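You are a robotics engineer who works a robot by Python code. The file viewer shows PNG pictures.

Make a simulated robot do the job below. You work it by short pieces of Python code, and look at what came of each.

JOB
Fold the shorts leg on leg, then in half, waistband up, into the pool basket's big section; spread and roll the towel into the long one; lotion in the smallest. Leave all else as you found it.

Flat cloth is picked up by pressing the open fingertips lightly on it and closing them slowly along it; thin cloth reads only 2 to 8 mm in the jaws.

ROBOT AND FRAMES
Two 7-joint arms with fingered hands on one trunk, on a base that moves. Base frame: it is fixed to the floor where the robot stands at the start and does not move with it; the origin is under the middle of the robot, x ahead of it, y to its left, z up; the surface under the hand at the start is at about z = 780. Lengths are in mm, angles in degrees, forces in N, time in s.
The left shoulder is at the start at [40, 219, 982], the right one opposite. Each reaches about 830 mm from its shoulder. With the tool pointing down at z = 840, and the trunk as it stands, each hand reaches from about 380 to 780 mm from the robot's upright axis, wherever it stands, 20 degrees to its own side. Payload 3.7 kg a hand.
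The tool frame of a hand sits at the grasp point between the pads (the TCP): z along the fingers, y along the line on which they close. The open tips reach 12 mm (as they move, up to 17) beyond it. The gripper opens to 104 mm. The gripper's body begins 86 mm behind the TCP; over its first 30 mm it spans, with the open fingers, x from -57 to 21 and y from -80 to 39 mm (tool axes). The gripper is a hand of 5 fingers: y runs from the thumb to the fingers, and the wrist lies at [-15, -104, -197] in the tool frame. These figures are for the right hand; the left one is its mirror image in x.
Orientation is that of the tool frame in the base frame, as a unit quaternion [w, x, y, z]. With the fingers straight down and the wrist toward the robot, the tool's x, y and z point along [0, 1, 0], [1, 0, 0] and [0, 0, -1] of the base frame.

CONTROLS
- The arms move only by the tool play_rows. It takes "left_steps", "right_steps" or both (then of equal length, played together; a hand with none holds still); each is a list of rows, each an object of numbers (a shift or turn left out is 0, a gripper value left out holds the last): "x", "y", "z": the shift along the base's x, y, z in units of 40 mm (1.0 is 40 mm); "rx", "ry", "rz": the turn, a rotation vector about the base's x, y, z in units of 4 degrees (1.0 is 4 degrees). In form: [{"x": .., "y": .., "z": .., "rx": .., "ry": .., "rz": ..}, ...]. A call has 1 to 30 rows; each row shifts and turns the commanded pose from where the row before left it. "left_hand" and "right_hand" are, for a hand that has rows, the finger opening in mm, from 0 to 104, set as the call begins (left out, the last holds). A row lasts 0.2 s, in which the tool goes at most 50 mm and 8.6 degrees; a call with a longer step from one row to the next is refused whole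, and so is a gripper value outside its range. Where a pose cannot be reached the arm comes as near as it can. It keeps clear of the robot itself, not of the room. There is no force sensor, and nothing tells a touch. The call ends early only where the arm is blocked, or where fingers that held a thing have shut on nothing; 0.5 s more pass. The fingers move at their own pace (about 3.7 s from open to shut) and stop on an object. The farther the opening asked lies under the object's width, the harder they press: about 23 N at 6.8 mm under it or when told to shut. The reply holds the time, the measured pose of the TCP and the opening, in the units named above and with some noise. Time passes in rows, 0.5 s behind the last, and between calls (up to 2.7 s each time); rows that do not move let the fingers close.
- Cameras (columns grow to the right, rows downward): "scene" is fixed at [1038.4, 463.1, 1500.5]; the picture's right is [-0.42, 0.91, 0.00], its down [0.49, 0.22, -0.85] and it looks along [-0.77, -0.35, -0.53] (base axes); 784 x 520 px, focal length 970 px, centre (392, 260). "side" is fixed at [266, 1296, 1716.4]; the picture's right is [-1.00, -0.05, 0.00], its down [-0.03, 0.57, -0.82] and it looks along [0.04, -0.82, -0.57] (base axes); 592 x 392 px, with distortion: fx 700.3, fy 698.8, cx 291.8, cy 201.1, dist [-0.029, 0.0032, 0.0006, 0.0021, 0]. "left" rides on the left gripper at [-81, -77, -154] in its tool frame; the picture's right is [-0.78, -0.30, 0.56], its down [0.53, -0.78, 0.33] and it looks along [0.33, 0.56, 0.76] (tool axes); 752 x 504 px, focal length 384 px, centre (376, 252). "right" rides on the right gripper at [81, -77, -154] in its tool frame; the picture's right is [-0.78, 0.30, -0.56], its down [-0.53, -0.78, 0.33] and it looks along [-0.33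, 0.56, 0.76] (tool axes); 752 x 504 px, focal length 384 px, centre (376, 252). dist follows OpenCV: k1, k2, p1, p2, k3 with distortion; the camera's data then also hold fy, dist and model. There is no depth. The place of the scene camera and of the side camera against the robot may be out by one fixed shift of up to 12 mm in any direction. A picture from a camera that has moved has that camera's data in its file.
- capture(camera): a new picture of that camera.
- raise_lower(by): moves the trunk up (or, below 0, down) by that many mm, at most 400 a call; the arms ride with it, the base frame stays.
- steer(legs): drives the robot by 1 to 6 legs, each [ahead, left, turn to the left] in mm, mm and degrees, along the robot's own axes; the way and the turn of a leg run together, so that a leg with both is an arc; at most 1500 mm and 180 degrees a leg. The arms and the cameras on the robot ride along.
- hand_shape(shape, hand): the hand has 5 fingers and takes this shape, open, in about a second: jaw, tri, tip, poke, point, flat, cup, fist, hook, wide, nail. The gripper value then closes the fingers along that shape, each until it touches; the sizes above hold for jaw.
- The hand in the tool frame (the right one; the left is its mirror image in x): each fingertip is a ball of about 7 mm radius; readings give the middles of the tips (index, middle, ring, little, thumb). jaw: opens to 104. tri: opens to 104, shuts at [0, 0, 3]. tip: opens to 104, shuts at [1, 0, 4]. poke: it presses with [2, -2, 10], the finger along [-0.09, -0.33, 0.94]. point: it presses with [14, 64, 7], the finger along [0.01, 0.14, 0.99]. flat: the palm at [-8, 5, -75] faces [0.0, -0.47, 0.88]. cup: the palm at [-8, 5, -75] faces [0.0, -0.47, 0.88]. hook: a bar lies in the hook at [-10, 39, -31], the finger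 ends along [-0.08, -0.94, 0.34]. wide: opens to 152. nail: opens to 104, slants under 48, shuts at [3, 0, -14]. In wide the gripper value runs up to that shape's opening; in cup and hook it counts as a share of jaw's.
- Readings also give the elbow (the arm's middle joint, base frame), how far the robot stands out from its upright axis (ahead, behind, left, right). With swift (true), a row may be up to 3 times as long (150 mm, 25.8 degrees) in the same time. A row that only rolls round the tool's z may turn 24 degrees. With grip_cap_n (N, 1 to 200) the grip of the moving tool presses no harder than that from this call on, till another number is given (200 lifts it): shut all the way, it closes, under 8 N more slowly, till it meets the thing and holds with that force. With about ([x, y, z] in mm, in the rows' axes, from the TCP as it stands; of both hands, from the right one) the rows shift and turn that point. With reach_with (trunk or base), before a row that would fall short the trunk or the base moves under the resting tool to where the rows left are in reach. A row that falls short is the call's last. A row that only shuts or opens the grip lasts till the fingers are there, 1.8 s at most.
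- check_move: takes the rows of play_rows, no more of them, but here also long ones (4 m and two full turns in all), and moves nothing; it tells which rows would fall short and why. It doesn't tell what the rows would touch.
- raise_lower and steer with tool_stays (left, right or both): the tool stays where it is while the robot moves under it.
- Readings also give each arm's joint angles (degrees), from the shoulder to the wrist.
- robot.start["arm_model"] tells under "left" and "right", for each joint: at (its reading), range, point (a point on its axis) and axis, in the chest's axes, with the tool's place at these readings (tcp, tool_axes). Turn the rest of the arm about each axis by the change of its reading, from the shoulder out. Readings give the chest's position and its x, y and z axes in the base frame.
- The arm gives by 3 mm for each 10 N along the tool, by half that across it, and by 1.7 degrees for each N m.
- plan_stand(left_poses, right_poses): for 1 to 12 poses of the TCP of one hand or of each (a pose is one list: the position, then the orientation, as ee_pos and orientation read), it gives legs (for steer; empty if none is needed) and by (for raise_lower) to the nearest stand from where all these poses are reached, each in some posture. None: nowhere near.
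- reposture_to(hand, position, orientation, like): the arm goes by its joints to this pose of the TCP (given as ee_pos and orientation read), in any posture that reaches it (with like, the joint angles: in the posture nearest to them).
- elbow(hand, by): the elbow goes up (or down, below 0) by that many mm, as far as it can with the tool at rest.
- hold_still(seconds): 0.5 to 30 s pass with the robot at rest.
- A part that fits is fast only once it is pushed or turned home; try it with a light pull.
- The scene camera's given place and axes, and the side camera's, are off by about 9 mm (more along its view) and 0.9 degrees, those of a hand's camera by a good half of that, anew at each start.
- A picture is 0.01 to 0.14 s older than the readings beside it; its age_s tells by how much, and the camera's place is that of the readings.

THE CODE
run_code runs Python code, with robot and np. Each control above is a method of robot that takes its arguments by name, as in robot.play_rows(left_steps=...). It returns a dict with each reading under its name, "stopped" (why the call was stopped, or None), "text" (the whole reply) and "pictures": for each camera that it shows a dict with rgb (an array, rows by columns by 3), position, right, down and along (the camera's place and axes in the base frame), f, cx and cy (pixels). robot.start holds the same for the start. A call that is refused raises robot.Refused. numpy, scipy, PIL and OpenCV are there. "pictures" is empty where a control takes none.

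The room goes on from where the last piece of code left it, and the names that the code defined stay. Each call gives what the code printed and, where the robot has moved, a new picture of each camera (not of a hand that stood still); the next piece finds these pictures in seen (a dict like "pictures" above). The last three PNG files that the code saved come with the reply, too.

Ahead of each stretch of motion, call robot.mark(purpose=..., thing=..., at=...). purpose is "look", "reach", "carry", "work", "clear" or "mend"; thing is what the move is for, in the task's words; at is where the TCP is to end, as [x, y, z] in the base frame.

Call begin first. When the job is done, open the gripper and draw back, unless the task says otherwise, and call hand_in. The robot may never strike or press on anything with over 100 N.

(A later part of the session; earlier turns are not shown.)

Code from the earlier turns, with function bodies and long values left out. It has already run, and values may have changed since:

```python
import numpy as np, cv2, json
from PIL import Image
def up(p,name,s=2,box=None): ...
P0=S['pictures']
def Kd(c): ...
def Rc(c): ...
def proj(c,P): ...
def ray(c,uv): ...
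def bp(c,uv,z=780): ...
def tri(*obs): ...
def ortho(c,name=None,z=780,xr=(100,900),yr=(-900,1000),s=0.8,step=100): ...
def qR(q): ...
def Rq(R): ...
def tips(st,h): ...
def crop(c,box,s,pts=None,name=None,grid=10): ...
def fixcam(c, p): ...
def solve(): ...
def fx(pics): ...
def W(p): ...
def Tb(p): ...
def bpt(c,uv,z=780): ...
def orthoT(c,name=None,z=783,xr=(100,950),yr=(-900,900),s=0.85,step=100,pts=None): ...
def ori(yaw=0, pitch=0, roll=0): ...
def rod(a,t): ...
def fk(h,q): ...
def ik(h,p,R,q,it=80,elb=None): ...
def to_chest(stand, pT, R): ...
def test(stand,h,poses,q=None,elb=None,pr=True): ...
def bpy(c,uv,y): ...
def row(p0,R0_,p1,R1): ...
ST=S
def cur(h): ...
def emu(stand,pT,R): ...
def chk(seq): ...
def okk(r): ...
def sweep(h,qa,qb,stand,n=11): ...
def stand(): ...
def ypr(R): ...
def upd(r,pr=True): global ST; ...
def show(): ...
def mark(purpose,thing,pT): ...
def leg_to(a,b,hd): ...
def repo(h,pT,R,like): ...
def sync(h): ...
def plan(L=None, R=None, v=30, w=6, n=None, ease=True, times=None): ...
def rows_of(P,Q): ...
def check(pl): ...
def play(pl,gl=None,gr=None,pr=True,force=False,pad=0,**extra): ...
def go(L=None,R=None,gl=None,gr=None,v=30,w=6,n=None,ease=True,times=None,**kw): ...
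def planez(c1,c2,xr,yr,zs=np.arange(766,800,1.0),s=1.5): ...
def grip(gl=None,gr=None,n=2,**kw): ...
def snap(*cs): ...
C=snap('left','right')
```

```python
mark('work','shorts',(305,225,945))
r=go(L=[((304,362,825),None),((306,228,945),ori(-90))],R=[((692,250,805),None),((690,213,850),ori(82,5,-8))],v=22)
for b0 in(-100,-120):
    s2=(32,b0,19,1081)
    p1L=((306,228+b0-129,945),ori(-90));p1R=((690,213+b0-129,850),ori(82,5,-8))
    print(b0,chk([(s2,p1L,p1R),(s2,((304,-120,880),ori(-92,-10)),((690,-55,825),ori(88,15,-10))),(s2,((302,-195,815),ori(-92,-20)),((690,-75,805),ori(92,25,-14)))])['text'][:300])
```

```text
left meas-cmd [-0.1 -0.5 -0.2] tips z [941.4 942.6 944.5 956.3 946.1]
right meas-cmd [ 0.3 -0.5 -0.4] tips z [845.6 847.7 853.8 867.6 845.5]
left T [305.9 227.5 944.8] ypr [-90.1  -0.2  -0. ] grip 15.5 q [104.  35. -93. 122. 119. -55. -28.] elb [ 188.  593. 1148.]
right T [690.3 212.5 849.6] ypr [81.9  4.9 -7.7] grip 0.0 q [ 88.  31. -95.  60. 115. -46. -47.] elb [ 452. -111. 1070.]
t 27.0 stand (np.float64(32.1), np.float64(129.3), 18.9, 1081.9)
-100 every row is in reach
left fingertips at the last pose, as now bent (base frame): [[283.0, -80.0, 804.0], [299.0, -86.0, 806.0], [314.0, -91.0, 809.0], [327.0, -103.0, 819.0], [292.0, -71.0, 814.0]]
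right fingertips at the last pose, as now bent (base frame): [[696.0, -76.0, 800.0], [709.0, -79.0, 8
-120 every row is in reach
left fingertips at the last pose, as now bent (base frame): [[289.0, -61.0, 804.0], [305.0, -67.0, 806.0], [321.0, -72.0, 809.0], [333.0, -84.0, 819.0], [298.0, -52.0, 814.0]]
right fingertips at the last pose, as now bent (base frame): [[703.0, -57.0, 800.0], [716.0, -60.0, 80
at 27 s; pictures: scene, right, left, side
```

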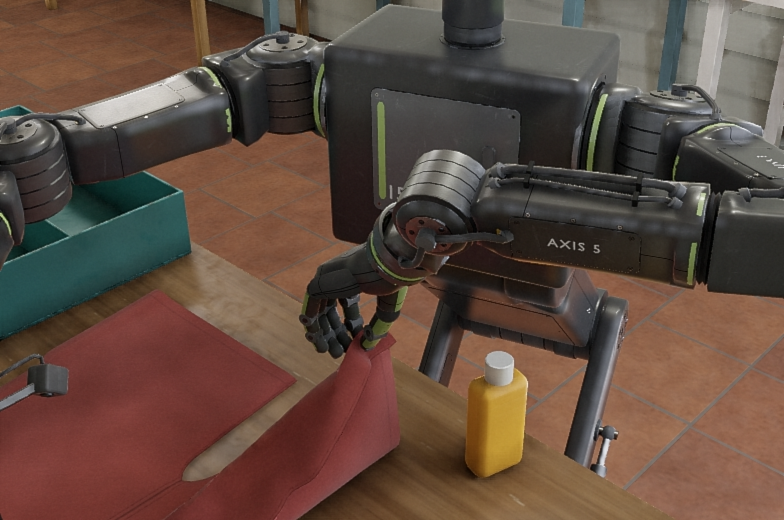

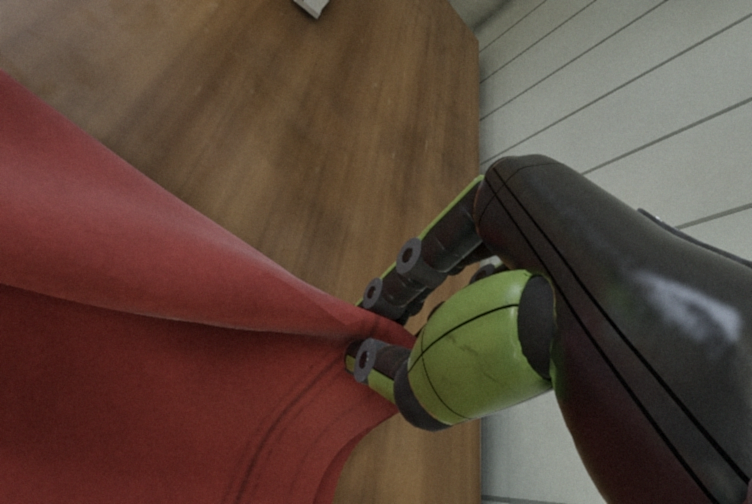

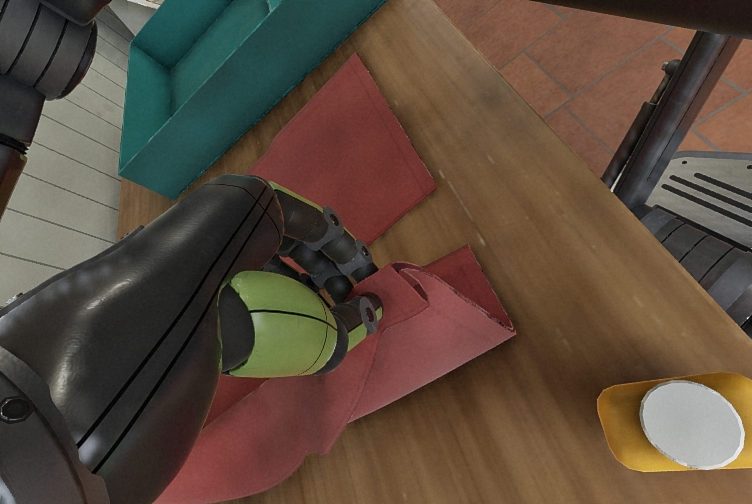

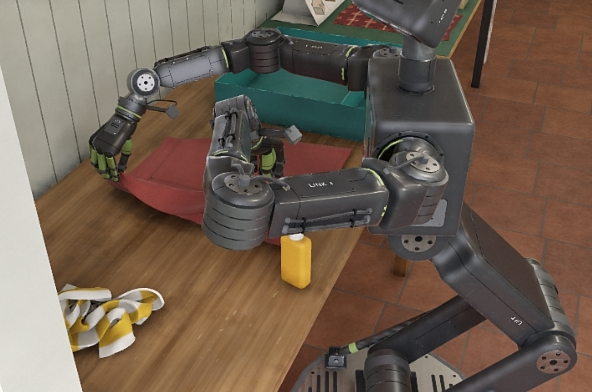

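```python
def ride(a,b,hd,**kw):
    r=upd(robot.steer(legs=[leg_to(a,b,hd)],**kw)); sync('left');sync('right'); return r
mark('work','shorts',(306,-2,945))
r=ride(30,-98,18.9)
```

```text
left T [305.6   1.8 944.5] ypr [-90.    0.   -0.1] grip 15.5 q [104.  36. -93. 122. 119. -55. -28.] elb [ 186.  368. 1147.]
right T [690.1 -14.6 849.5] ypr [81.8  5.1 -7.9] grip 0.0 q [ 88.  31. -95.  60. 115. -46. -47.] elb [ 452. -338. 1070.]
t 29.7 stand (np.float64(28.0), np.float64(-92.8), 19.1, 1082.0)
at 30 s; pictures: scene, right, left, side
```

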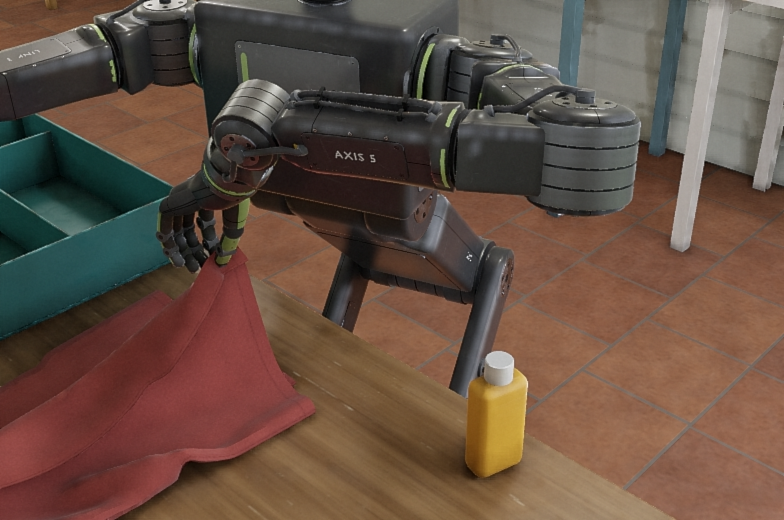

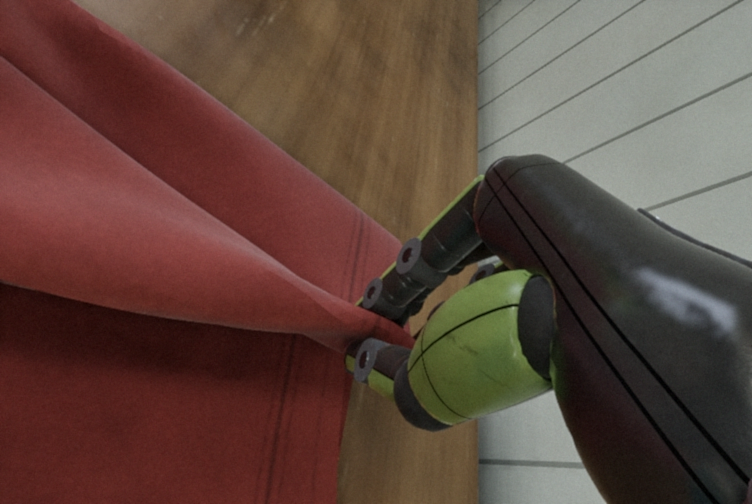

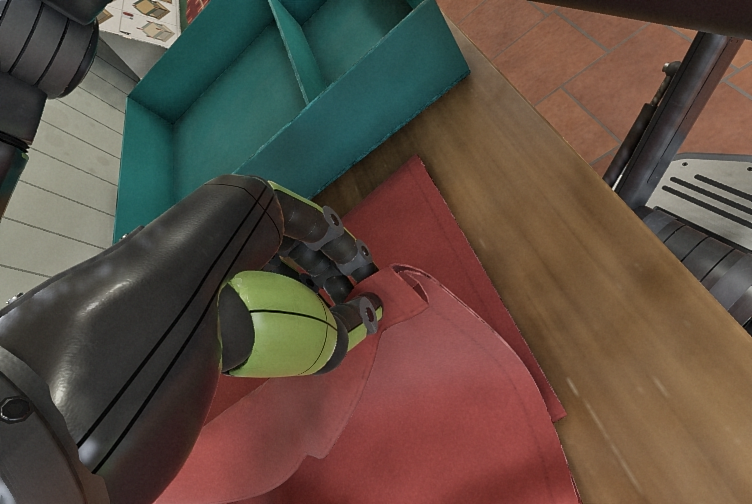

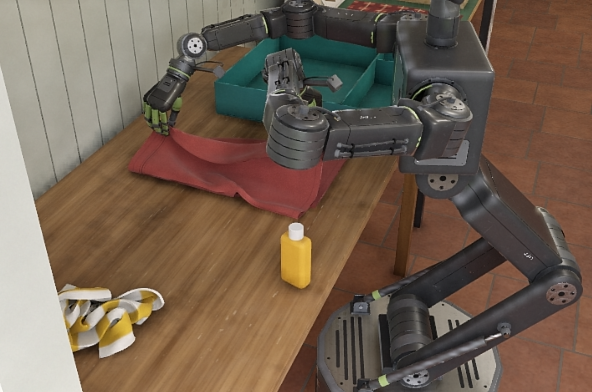

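```python
F=fx(seen)
print('hemRo',bpt(F['left'],(419,155),783),bpt(F['scene'],(162,291.5),783),'hemRi',bpt(F['left'],(566,415),783))
print('basket near corner',bpt(F['left'],(469,72),780))
a=orthoT(F['side'],xr=(150,850),yr=(-350,250),s=1.3);b=orthoT(F['scene'],xr=(150,850),yr=(-350,250),s=1.3)
Image.fromarray(np.hstack([a,b])).save('o1.png')
crop(F['side'],(110,90,370,240),6,None,'a.png')
```

```text
hemRo [ 265.5 -224.2  783. ] [ 265.7 -220.2  783. ] hemRi [268.9  61.6 783. ]
basket near corner [ 171.5 -282.6  780. ]
at 30 s; pictures: o1.png, a.png
```

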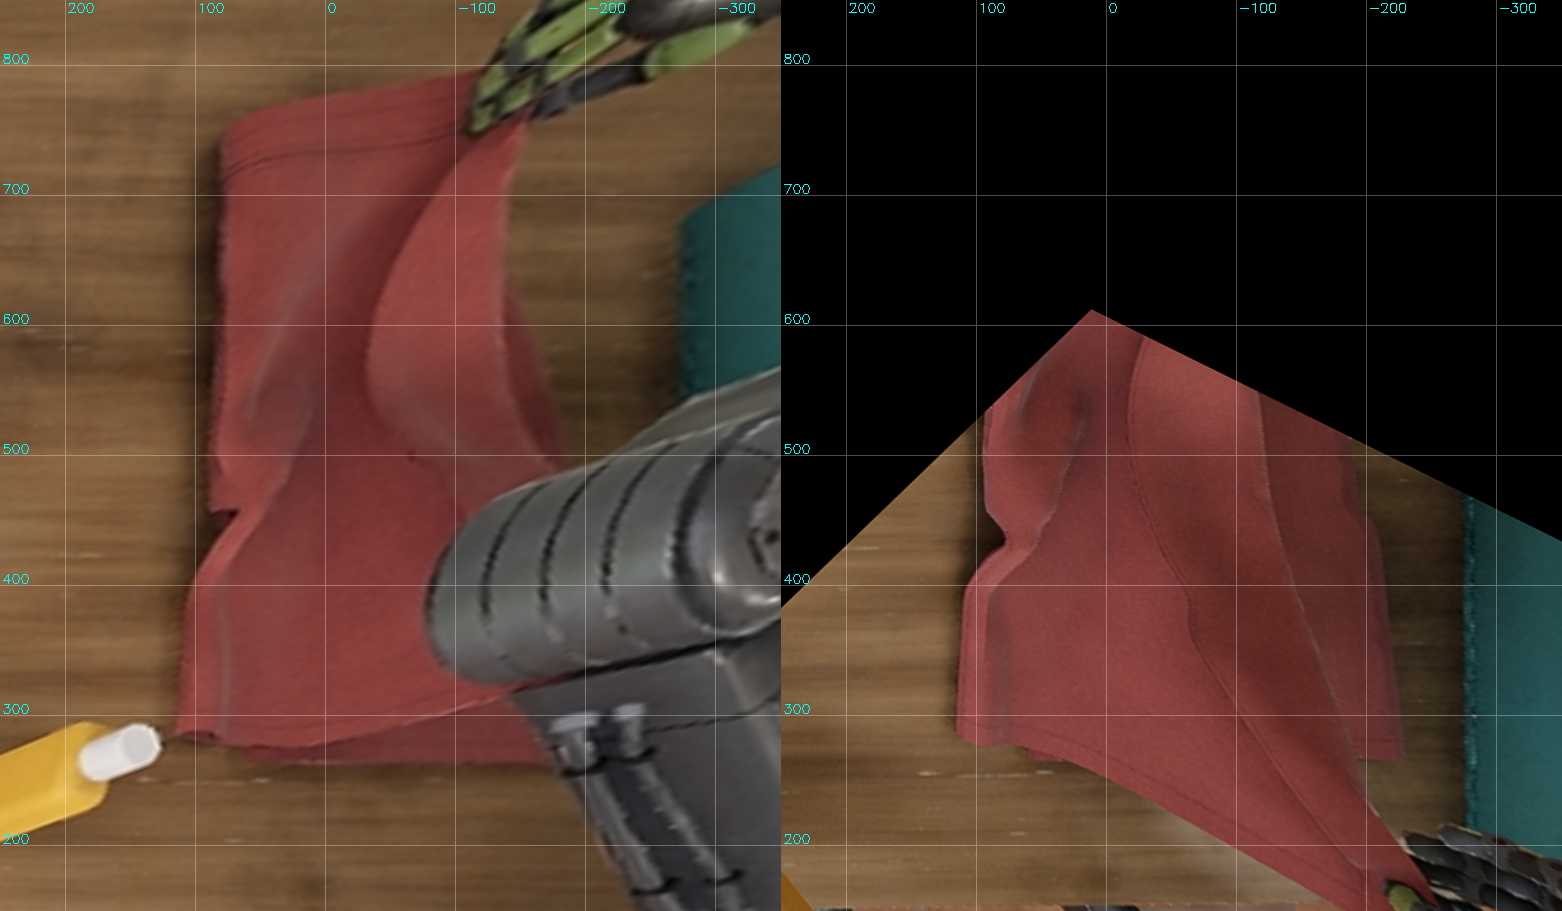

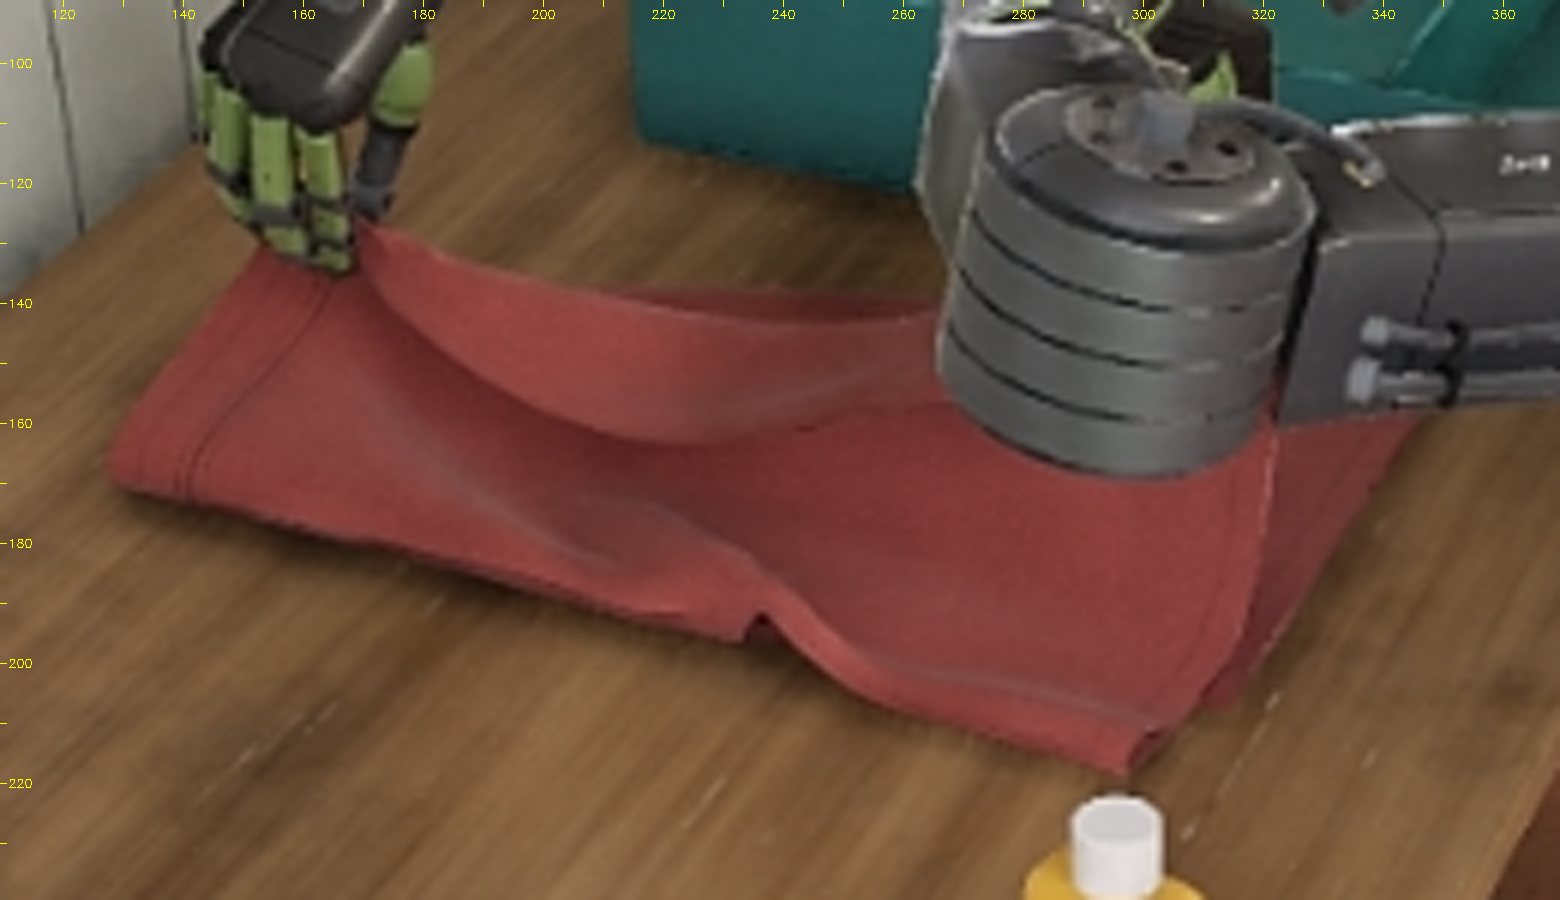

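```python
mark('work','shorts',(302,-165,812))
r=go(L=[((304,-105,885),ori(-92)),((301,-168,814),ori(-93))],R=[((691,-38,830),ori(86,8,-8)),((693,-52,808),ori(88,8,-8))],v=22)
F=fx(seen)
C=snap('side','scene')
a=orthoT(C['side'],xr=(150,850),yr=(-350,250),s=1.3);b=orthoT(C['scene'],xr=(150,850),yr=(-350,250),s=1.3)
Image.fromarray(np.hstack([a,b])).save('o1.png')
crop(C['side'],(110,90,370,240),6,None,'a.png')
```

```text
left meas-cmd [ 0.5 -0.7 -0.1] tips z [810.6 811.8 813.7 825.5 815.2]
right meas-cmd [0.3 0.8 0.4] tips z [804.3 806.  812.7 826.5 803.3]
left T [ 301.5 -168.7  813.9] ypr [-93.1  -0.    0. ] grip 15.5 q [  95.    1. -108.  110.   92.  -35.   -5.] elb [ 298.  214. 1104.]
right T [693.3 -51.2 808.4] ypr [87.9  8.1 -7.8] grip 0.0 q [ 79.  34. -87.  56. 121. -50. -66.] elb [ 444. -357. 1033.]
t 33.7 stand (np.float64(28.0), np.float64(-92.9), 19.1, 1081.7)
at 34 s; pictures: scene, right, left, side, o1.png, a.png
```

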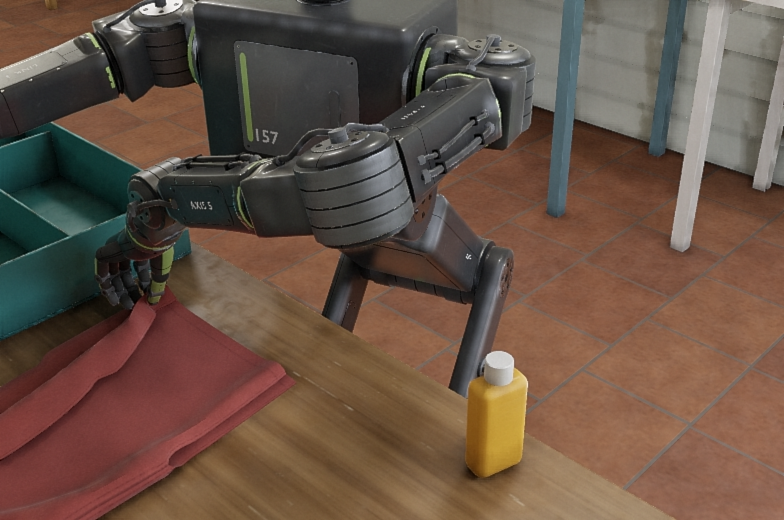

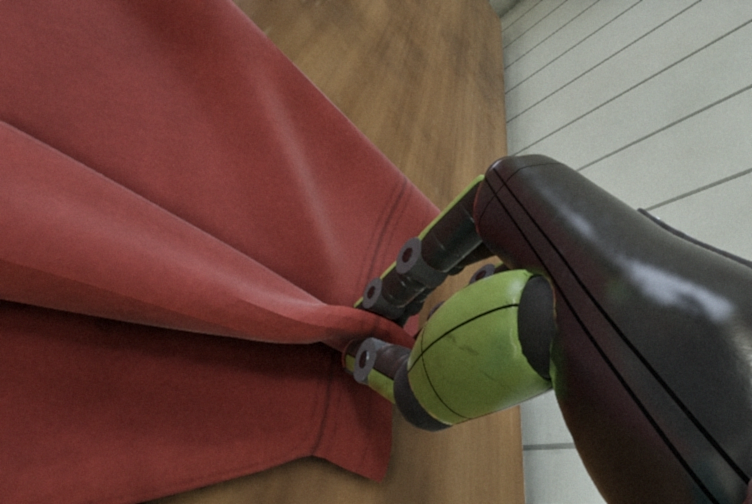

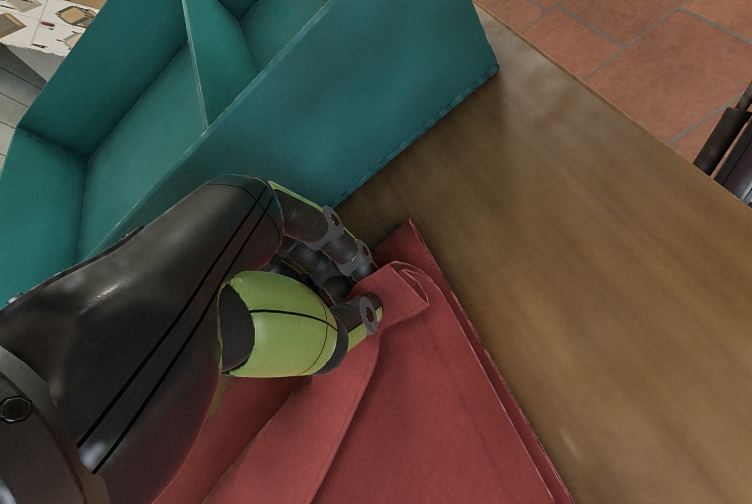

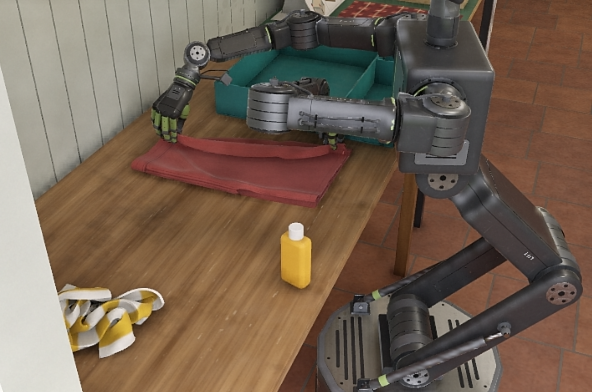

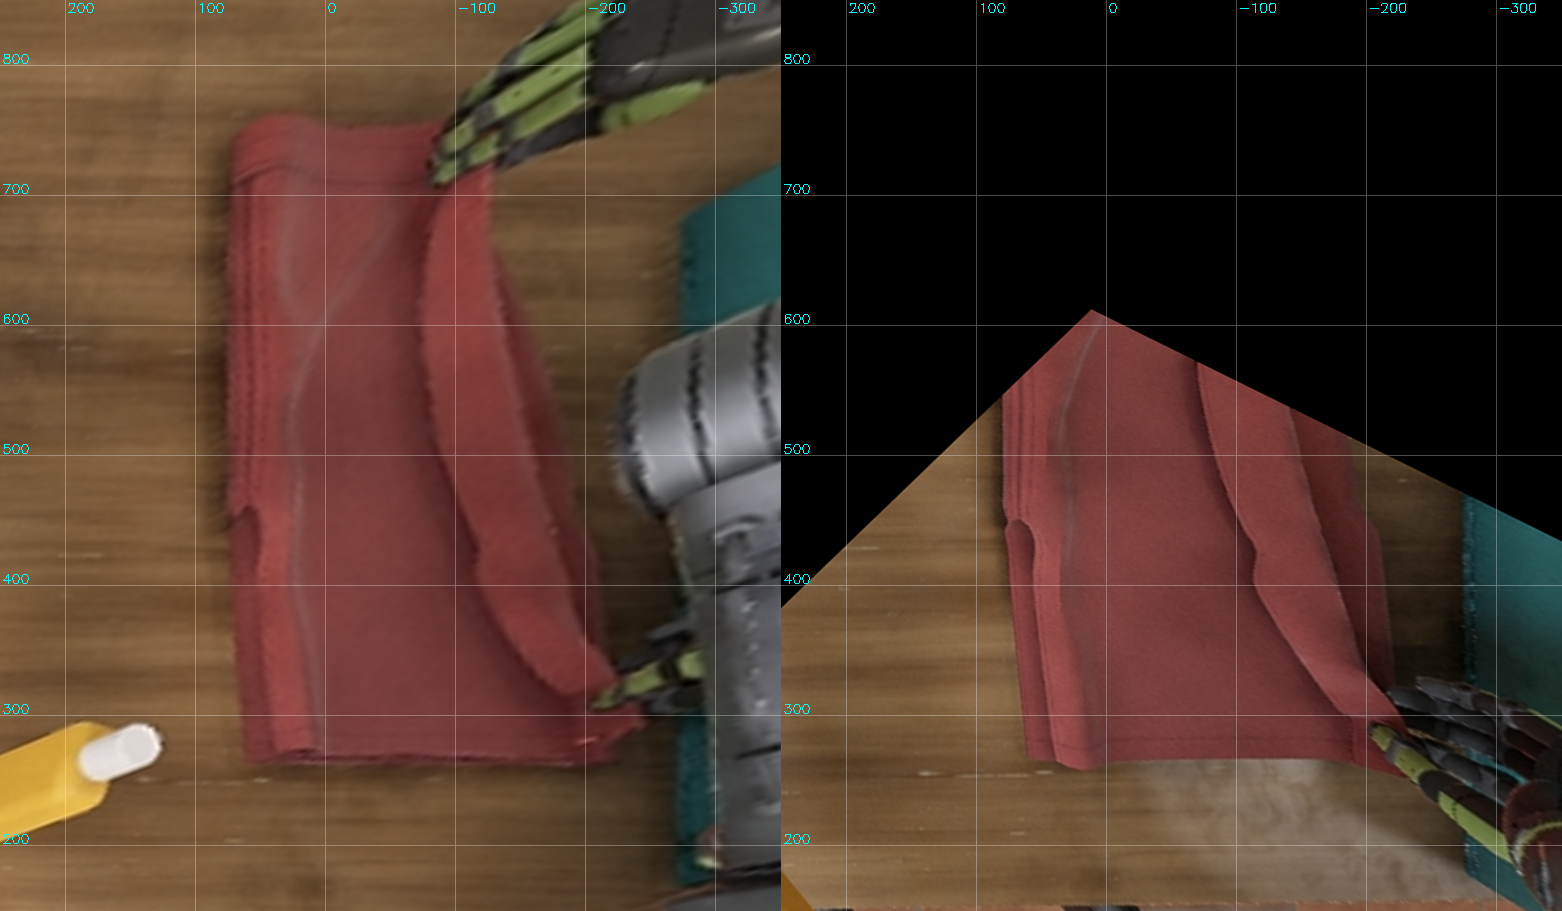

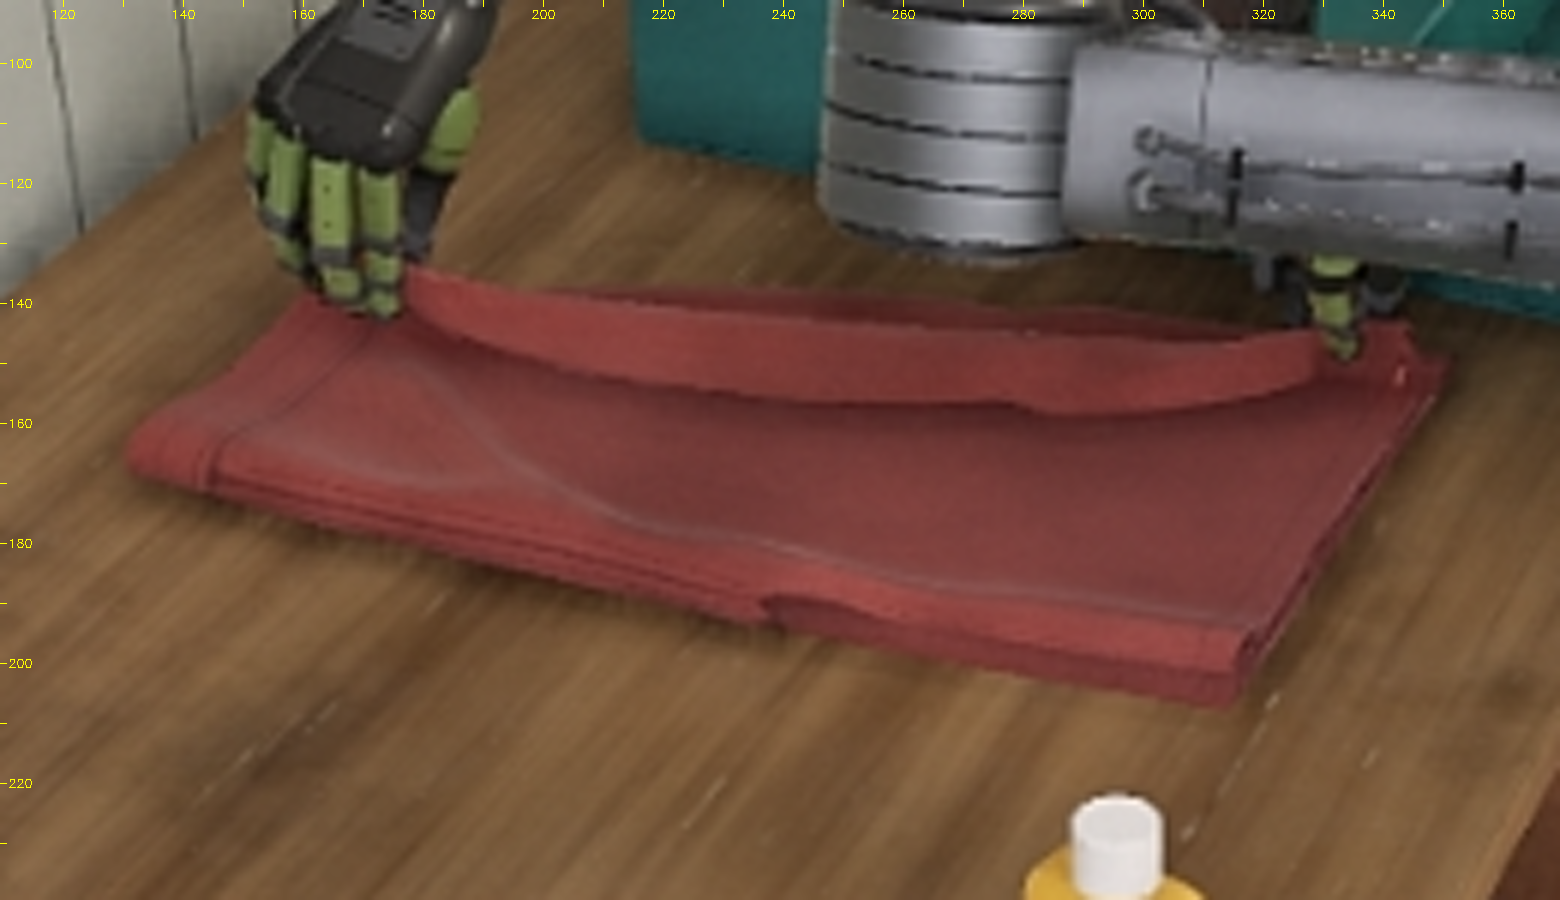

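```python
mark('clear','shorts',(302,-220,830))
r=go(L=[((302,-166,808),None)],R=[((693,-50,804),ori(88,2,-6))],gl=30,gr=30,n=5,pr=False)
r=go(L=[((303,-205,806),None),((304,-222,815),None)],R=[((692,-100,802),None),((690,-125,812),None)],v=14)
C=snap('side','scene')
a=orthoT(C['side'],xr=(150,850),yr=(-350,250),s=1.3);b=orthoT(C['scene'],xr=(150,850),yr=(-350,250),s=1.3)
Image.fromarray(np.hstack([a,b])).save('o1.png')
crop(C['side'],(110,90,370,240),6,None,'a.png')
```

```text
left meas-cmd [ 0.1  0.  -0.1] tips z [811.6 810.7 814.3 826.7 810.8]
right meas-cmd [-0.4  0.5  0.3] tips z [808.7 810.4 815.8 829.3 808.8]
left T [ 304.1 -222.   814.9] ypr [-93.    0.   -0.2] grip 30.0 q [  86.   -6. -100.  103.   86.  -45.   -3.] elb [ 307.  172. 1056.]
right T [ 689.6 -124.5  812.3] ypr [88.   2.  -5.9] grip 31.1 q [ 83.  42. -92.  60. 120. -55. -65.] elb [ 436. -394. 1051.]
t 37.2 stand (np.float64(27.9), np.float64(-92.8), 19.1, 1081.3)
at 37 s; pictures: scene, right, left, side, o1.png, a.png
```

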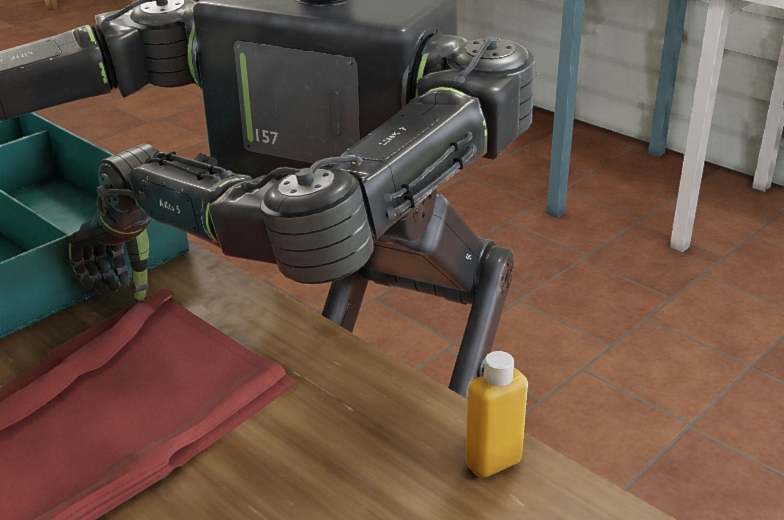

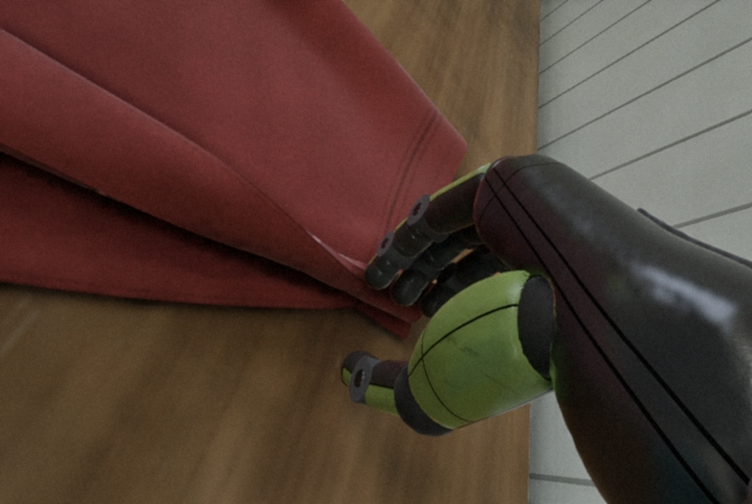

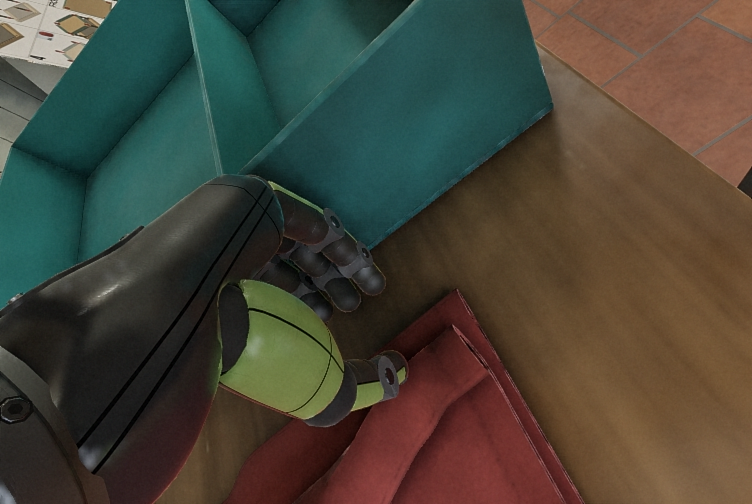

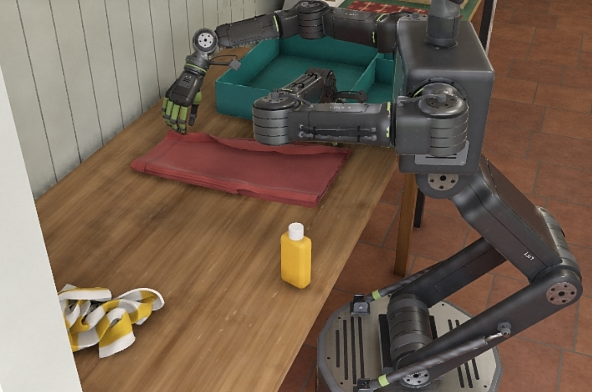

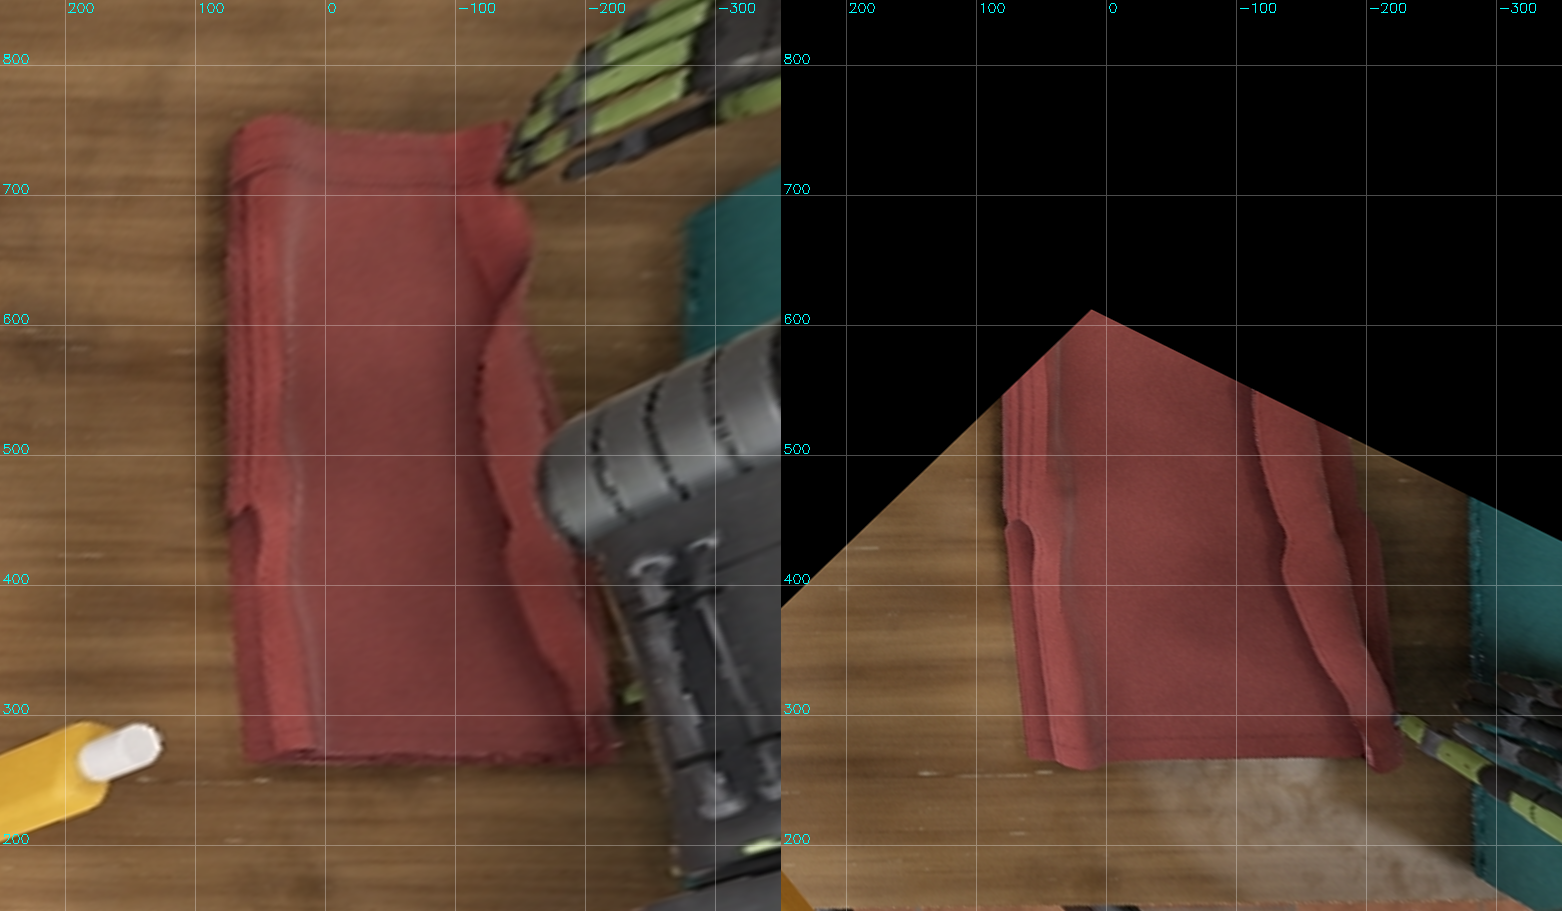

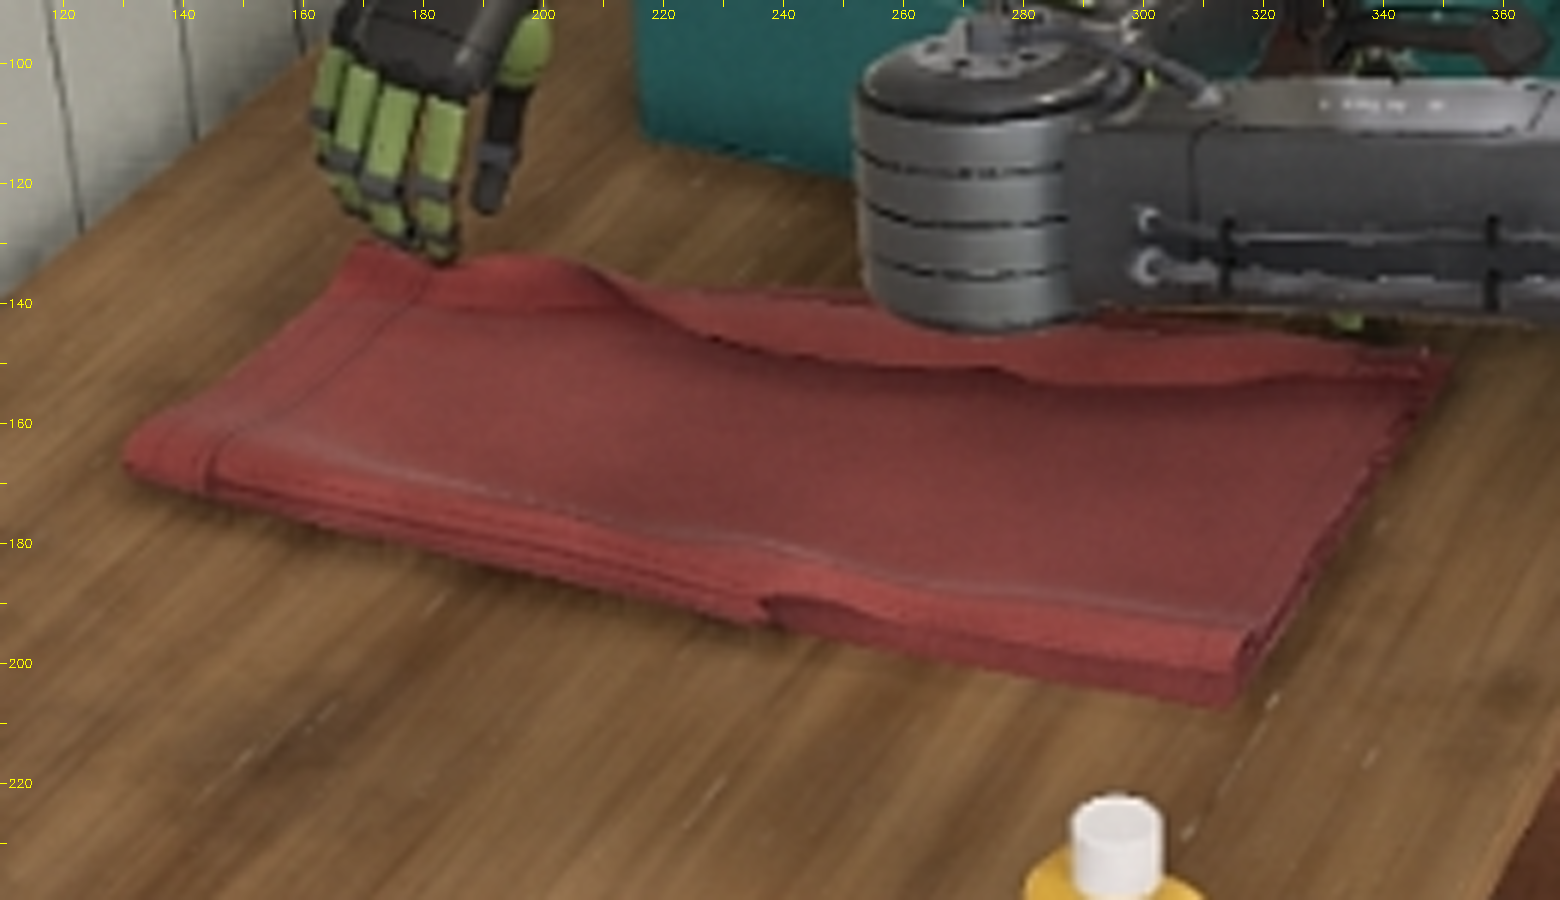

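```python
mark('work','shorts',(335,-200,802))
pl=plan(L=[((312,-195,870),None),((360,-40,900),ori(-65)),((430,70,895),ori(-40)),((470,110,890),ori(-25)),((480,110,890),ori(-22))],
        R=[((682,-122,803),ori(88,0,-6)),((640,-135,802),ori(90,0,-6)),((555,-157,802),ori(92,0,-6)),((455,-177,802),ori(92,0,-6)),((345,-197,802),ori(92,0,-6))],times=[3,4,4,4,4.5])
print(check(pl))
r=play(pl,gr=12,gl=76)
C=snap('side','scene')
a=orthoT(C['side'],xr=(150,850),yr=(-350,250),s=1.3);b=orthoT(C['scene'],xr=(150,850),yr=(-350,250),s=1.3)
Image.fromarray(np.hstack([a,b])).save('o1.png')
```

```text
(False, 'right hand would fall short: row 25, 26 (row 25: joint 4 at its end (1 is at the shoulder); short by 4.0 mm and 0.0 degrees; the last pose is in reach with the trunk moved by 50.0 mm; with reach_with the robot looks for a place from which the rows are in reach)')
CHECK: right hand would fall short: row 25, 26 (row 25: joint 4 at its end (1 is at the shoulder); short by 4.0 mm and 0.0 degrees; the last pose is in reach with the trunk moved by 50.0 mm; with reach_with the robot looks for a place from which the rows are in reach)
Traceback (most recent call last):
  File "code24", line 6, in <module>
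    r=play(pl,gr=12,gl=76)
  File "code14", line 40, in play
    if not force: raise RuntimeError('not in reach')
                  ^^^^^^^^^^^^^^^^^^^^^^^^^^^^^^^^^^
RuntimeError: not in reach
at 37 s; pictures: scene, side
```

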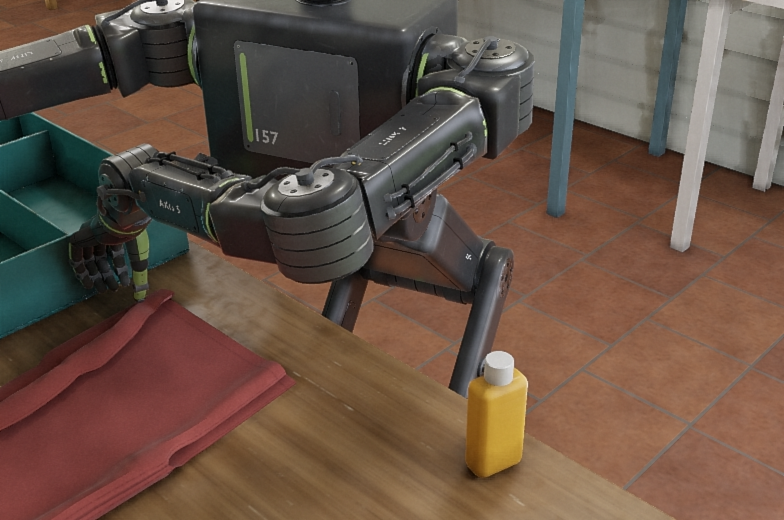

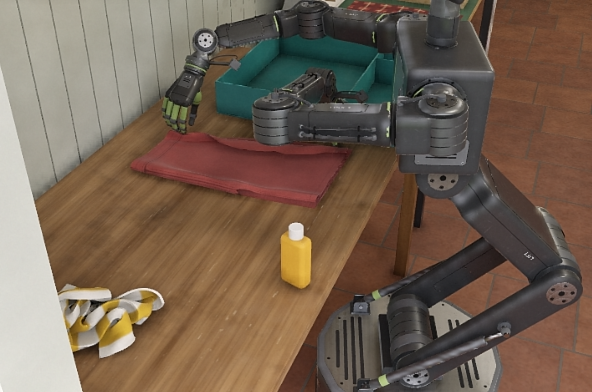

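```python
mark('work','shorts',(362,-194,802))
pl=plan(L=[((312,-195,870),None),((360,-40,900),ori(-65)),((430,70,895),ori(-40)),((470,110,890),ori(-25)),((480,110,890),ori(-22))],
        R=[((682,-122,803),ori(88,0,-6)),((640,-135,802),ori(90,0,-6)),((555,-157,802),ori(92,0,-6)),((455,-177,802),ori(95,0,-6)),((362,-194,802),ori(98,0,-6))],times=[3,4,4,4,4.5])
r=play(pl,gr=12,gl=76)
C=snap('side','scene')
a=orthoT(C['side'],xr=(150,850),yr=(-350,250),s=1.3);b=orthoT(C['scene'],xr=(150,850),yr=(-350,250),s=1.3)
Image.fromarray(np.hstack([a,b])).save('o1.png')
```

```text
left meas-cmd [-0.2 -0.5 -0.3] tips z [885.7 884.9 890.2 902.6 886.7]
right meas-cmd [-0.5  0.7  1.1] tips z [798.2 801.2 806.1 819.  800.7]
left T [479.8 109.5 889.7] ypr [-22.1  -0.1   0. ] grip 77.3 q [ 88.  37. -86. 107.  70. -61.  33.] elb [ 187.  376. 1074.]
right T [ 361.5 -193.3  803.1] ypr [97.7  0.2 -6. ] grip 11.5 q [  81.   84. -102.  140.   84.  -41.  -29.] elb [ 287. -570. 1071.]
t 43.1 stand (np.float64(28.0), np.float64(-92.9), 19.1, 1083.0)
at 43 s; pictures: scene, right, left, side, o1.png
```

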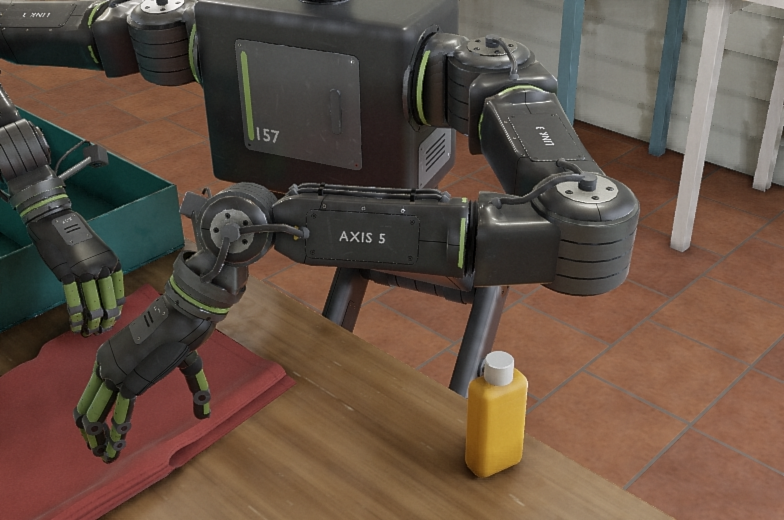

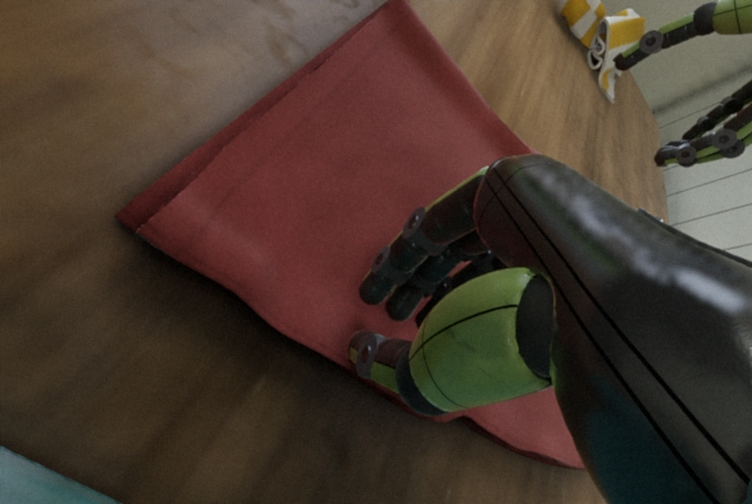

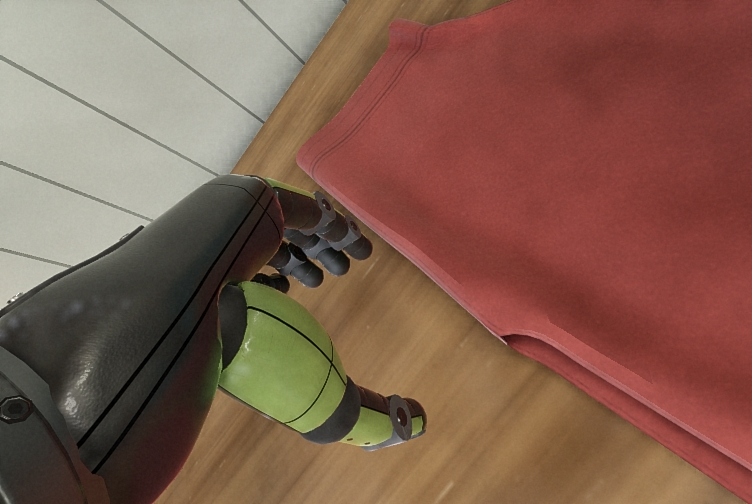

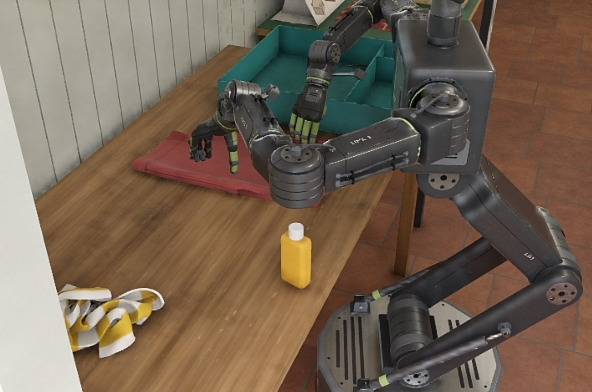

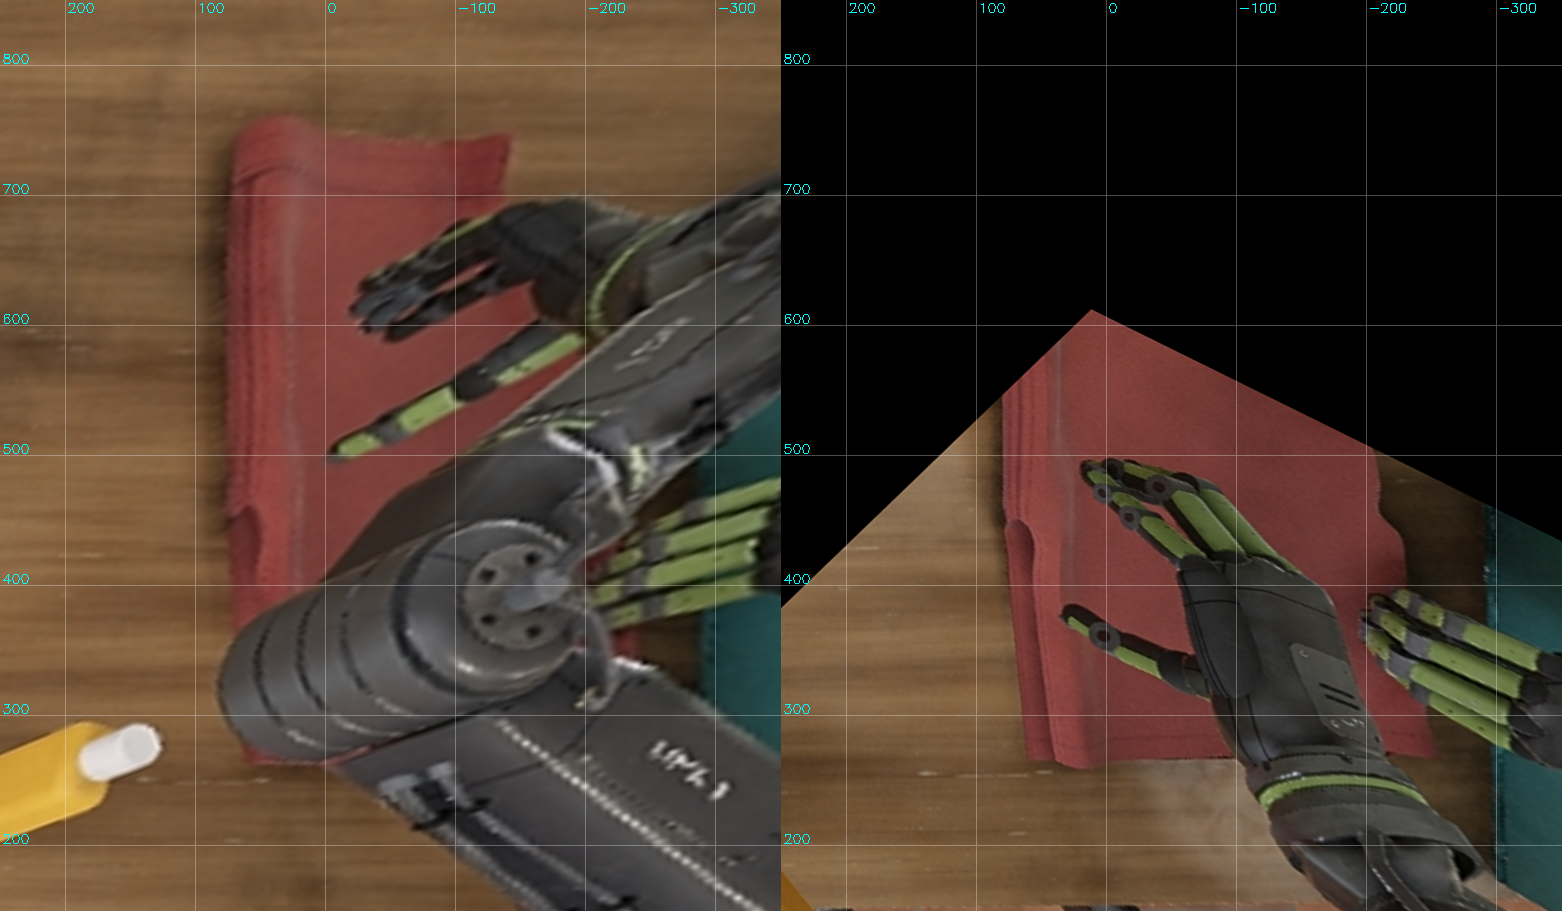

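```python
F=fx(seen);F0=fx(P0)
a=crop(F['scene'],(0,90,260,380),3);b=crop(F0['scene'],(0,90,260,380),3)
Image.fromarray(np.hstack([a,b])).save('a.png')
crop(F['side'],(200,10,420,160),7,None,'b.png')
a=orthoT(F['right'],xr=(200,800),yr=(-350,150),s=1.5,z=787);b=orthoT(F['left'],xr=(200,800),yr=(-350,150),s=1.5,z=787)
Image.fromarray(np.hstack([a,b])).save('o1.png')
```

```text
at 43 s; pictures: a.png, b.png, o1.png
```

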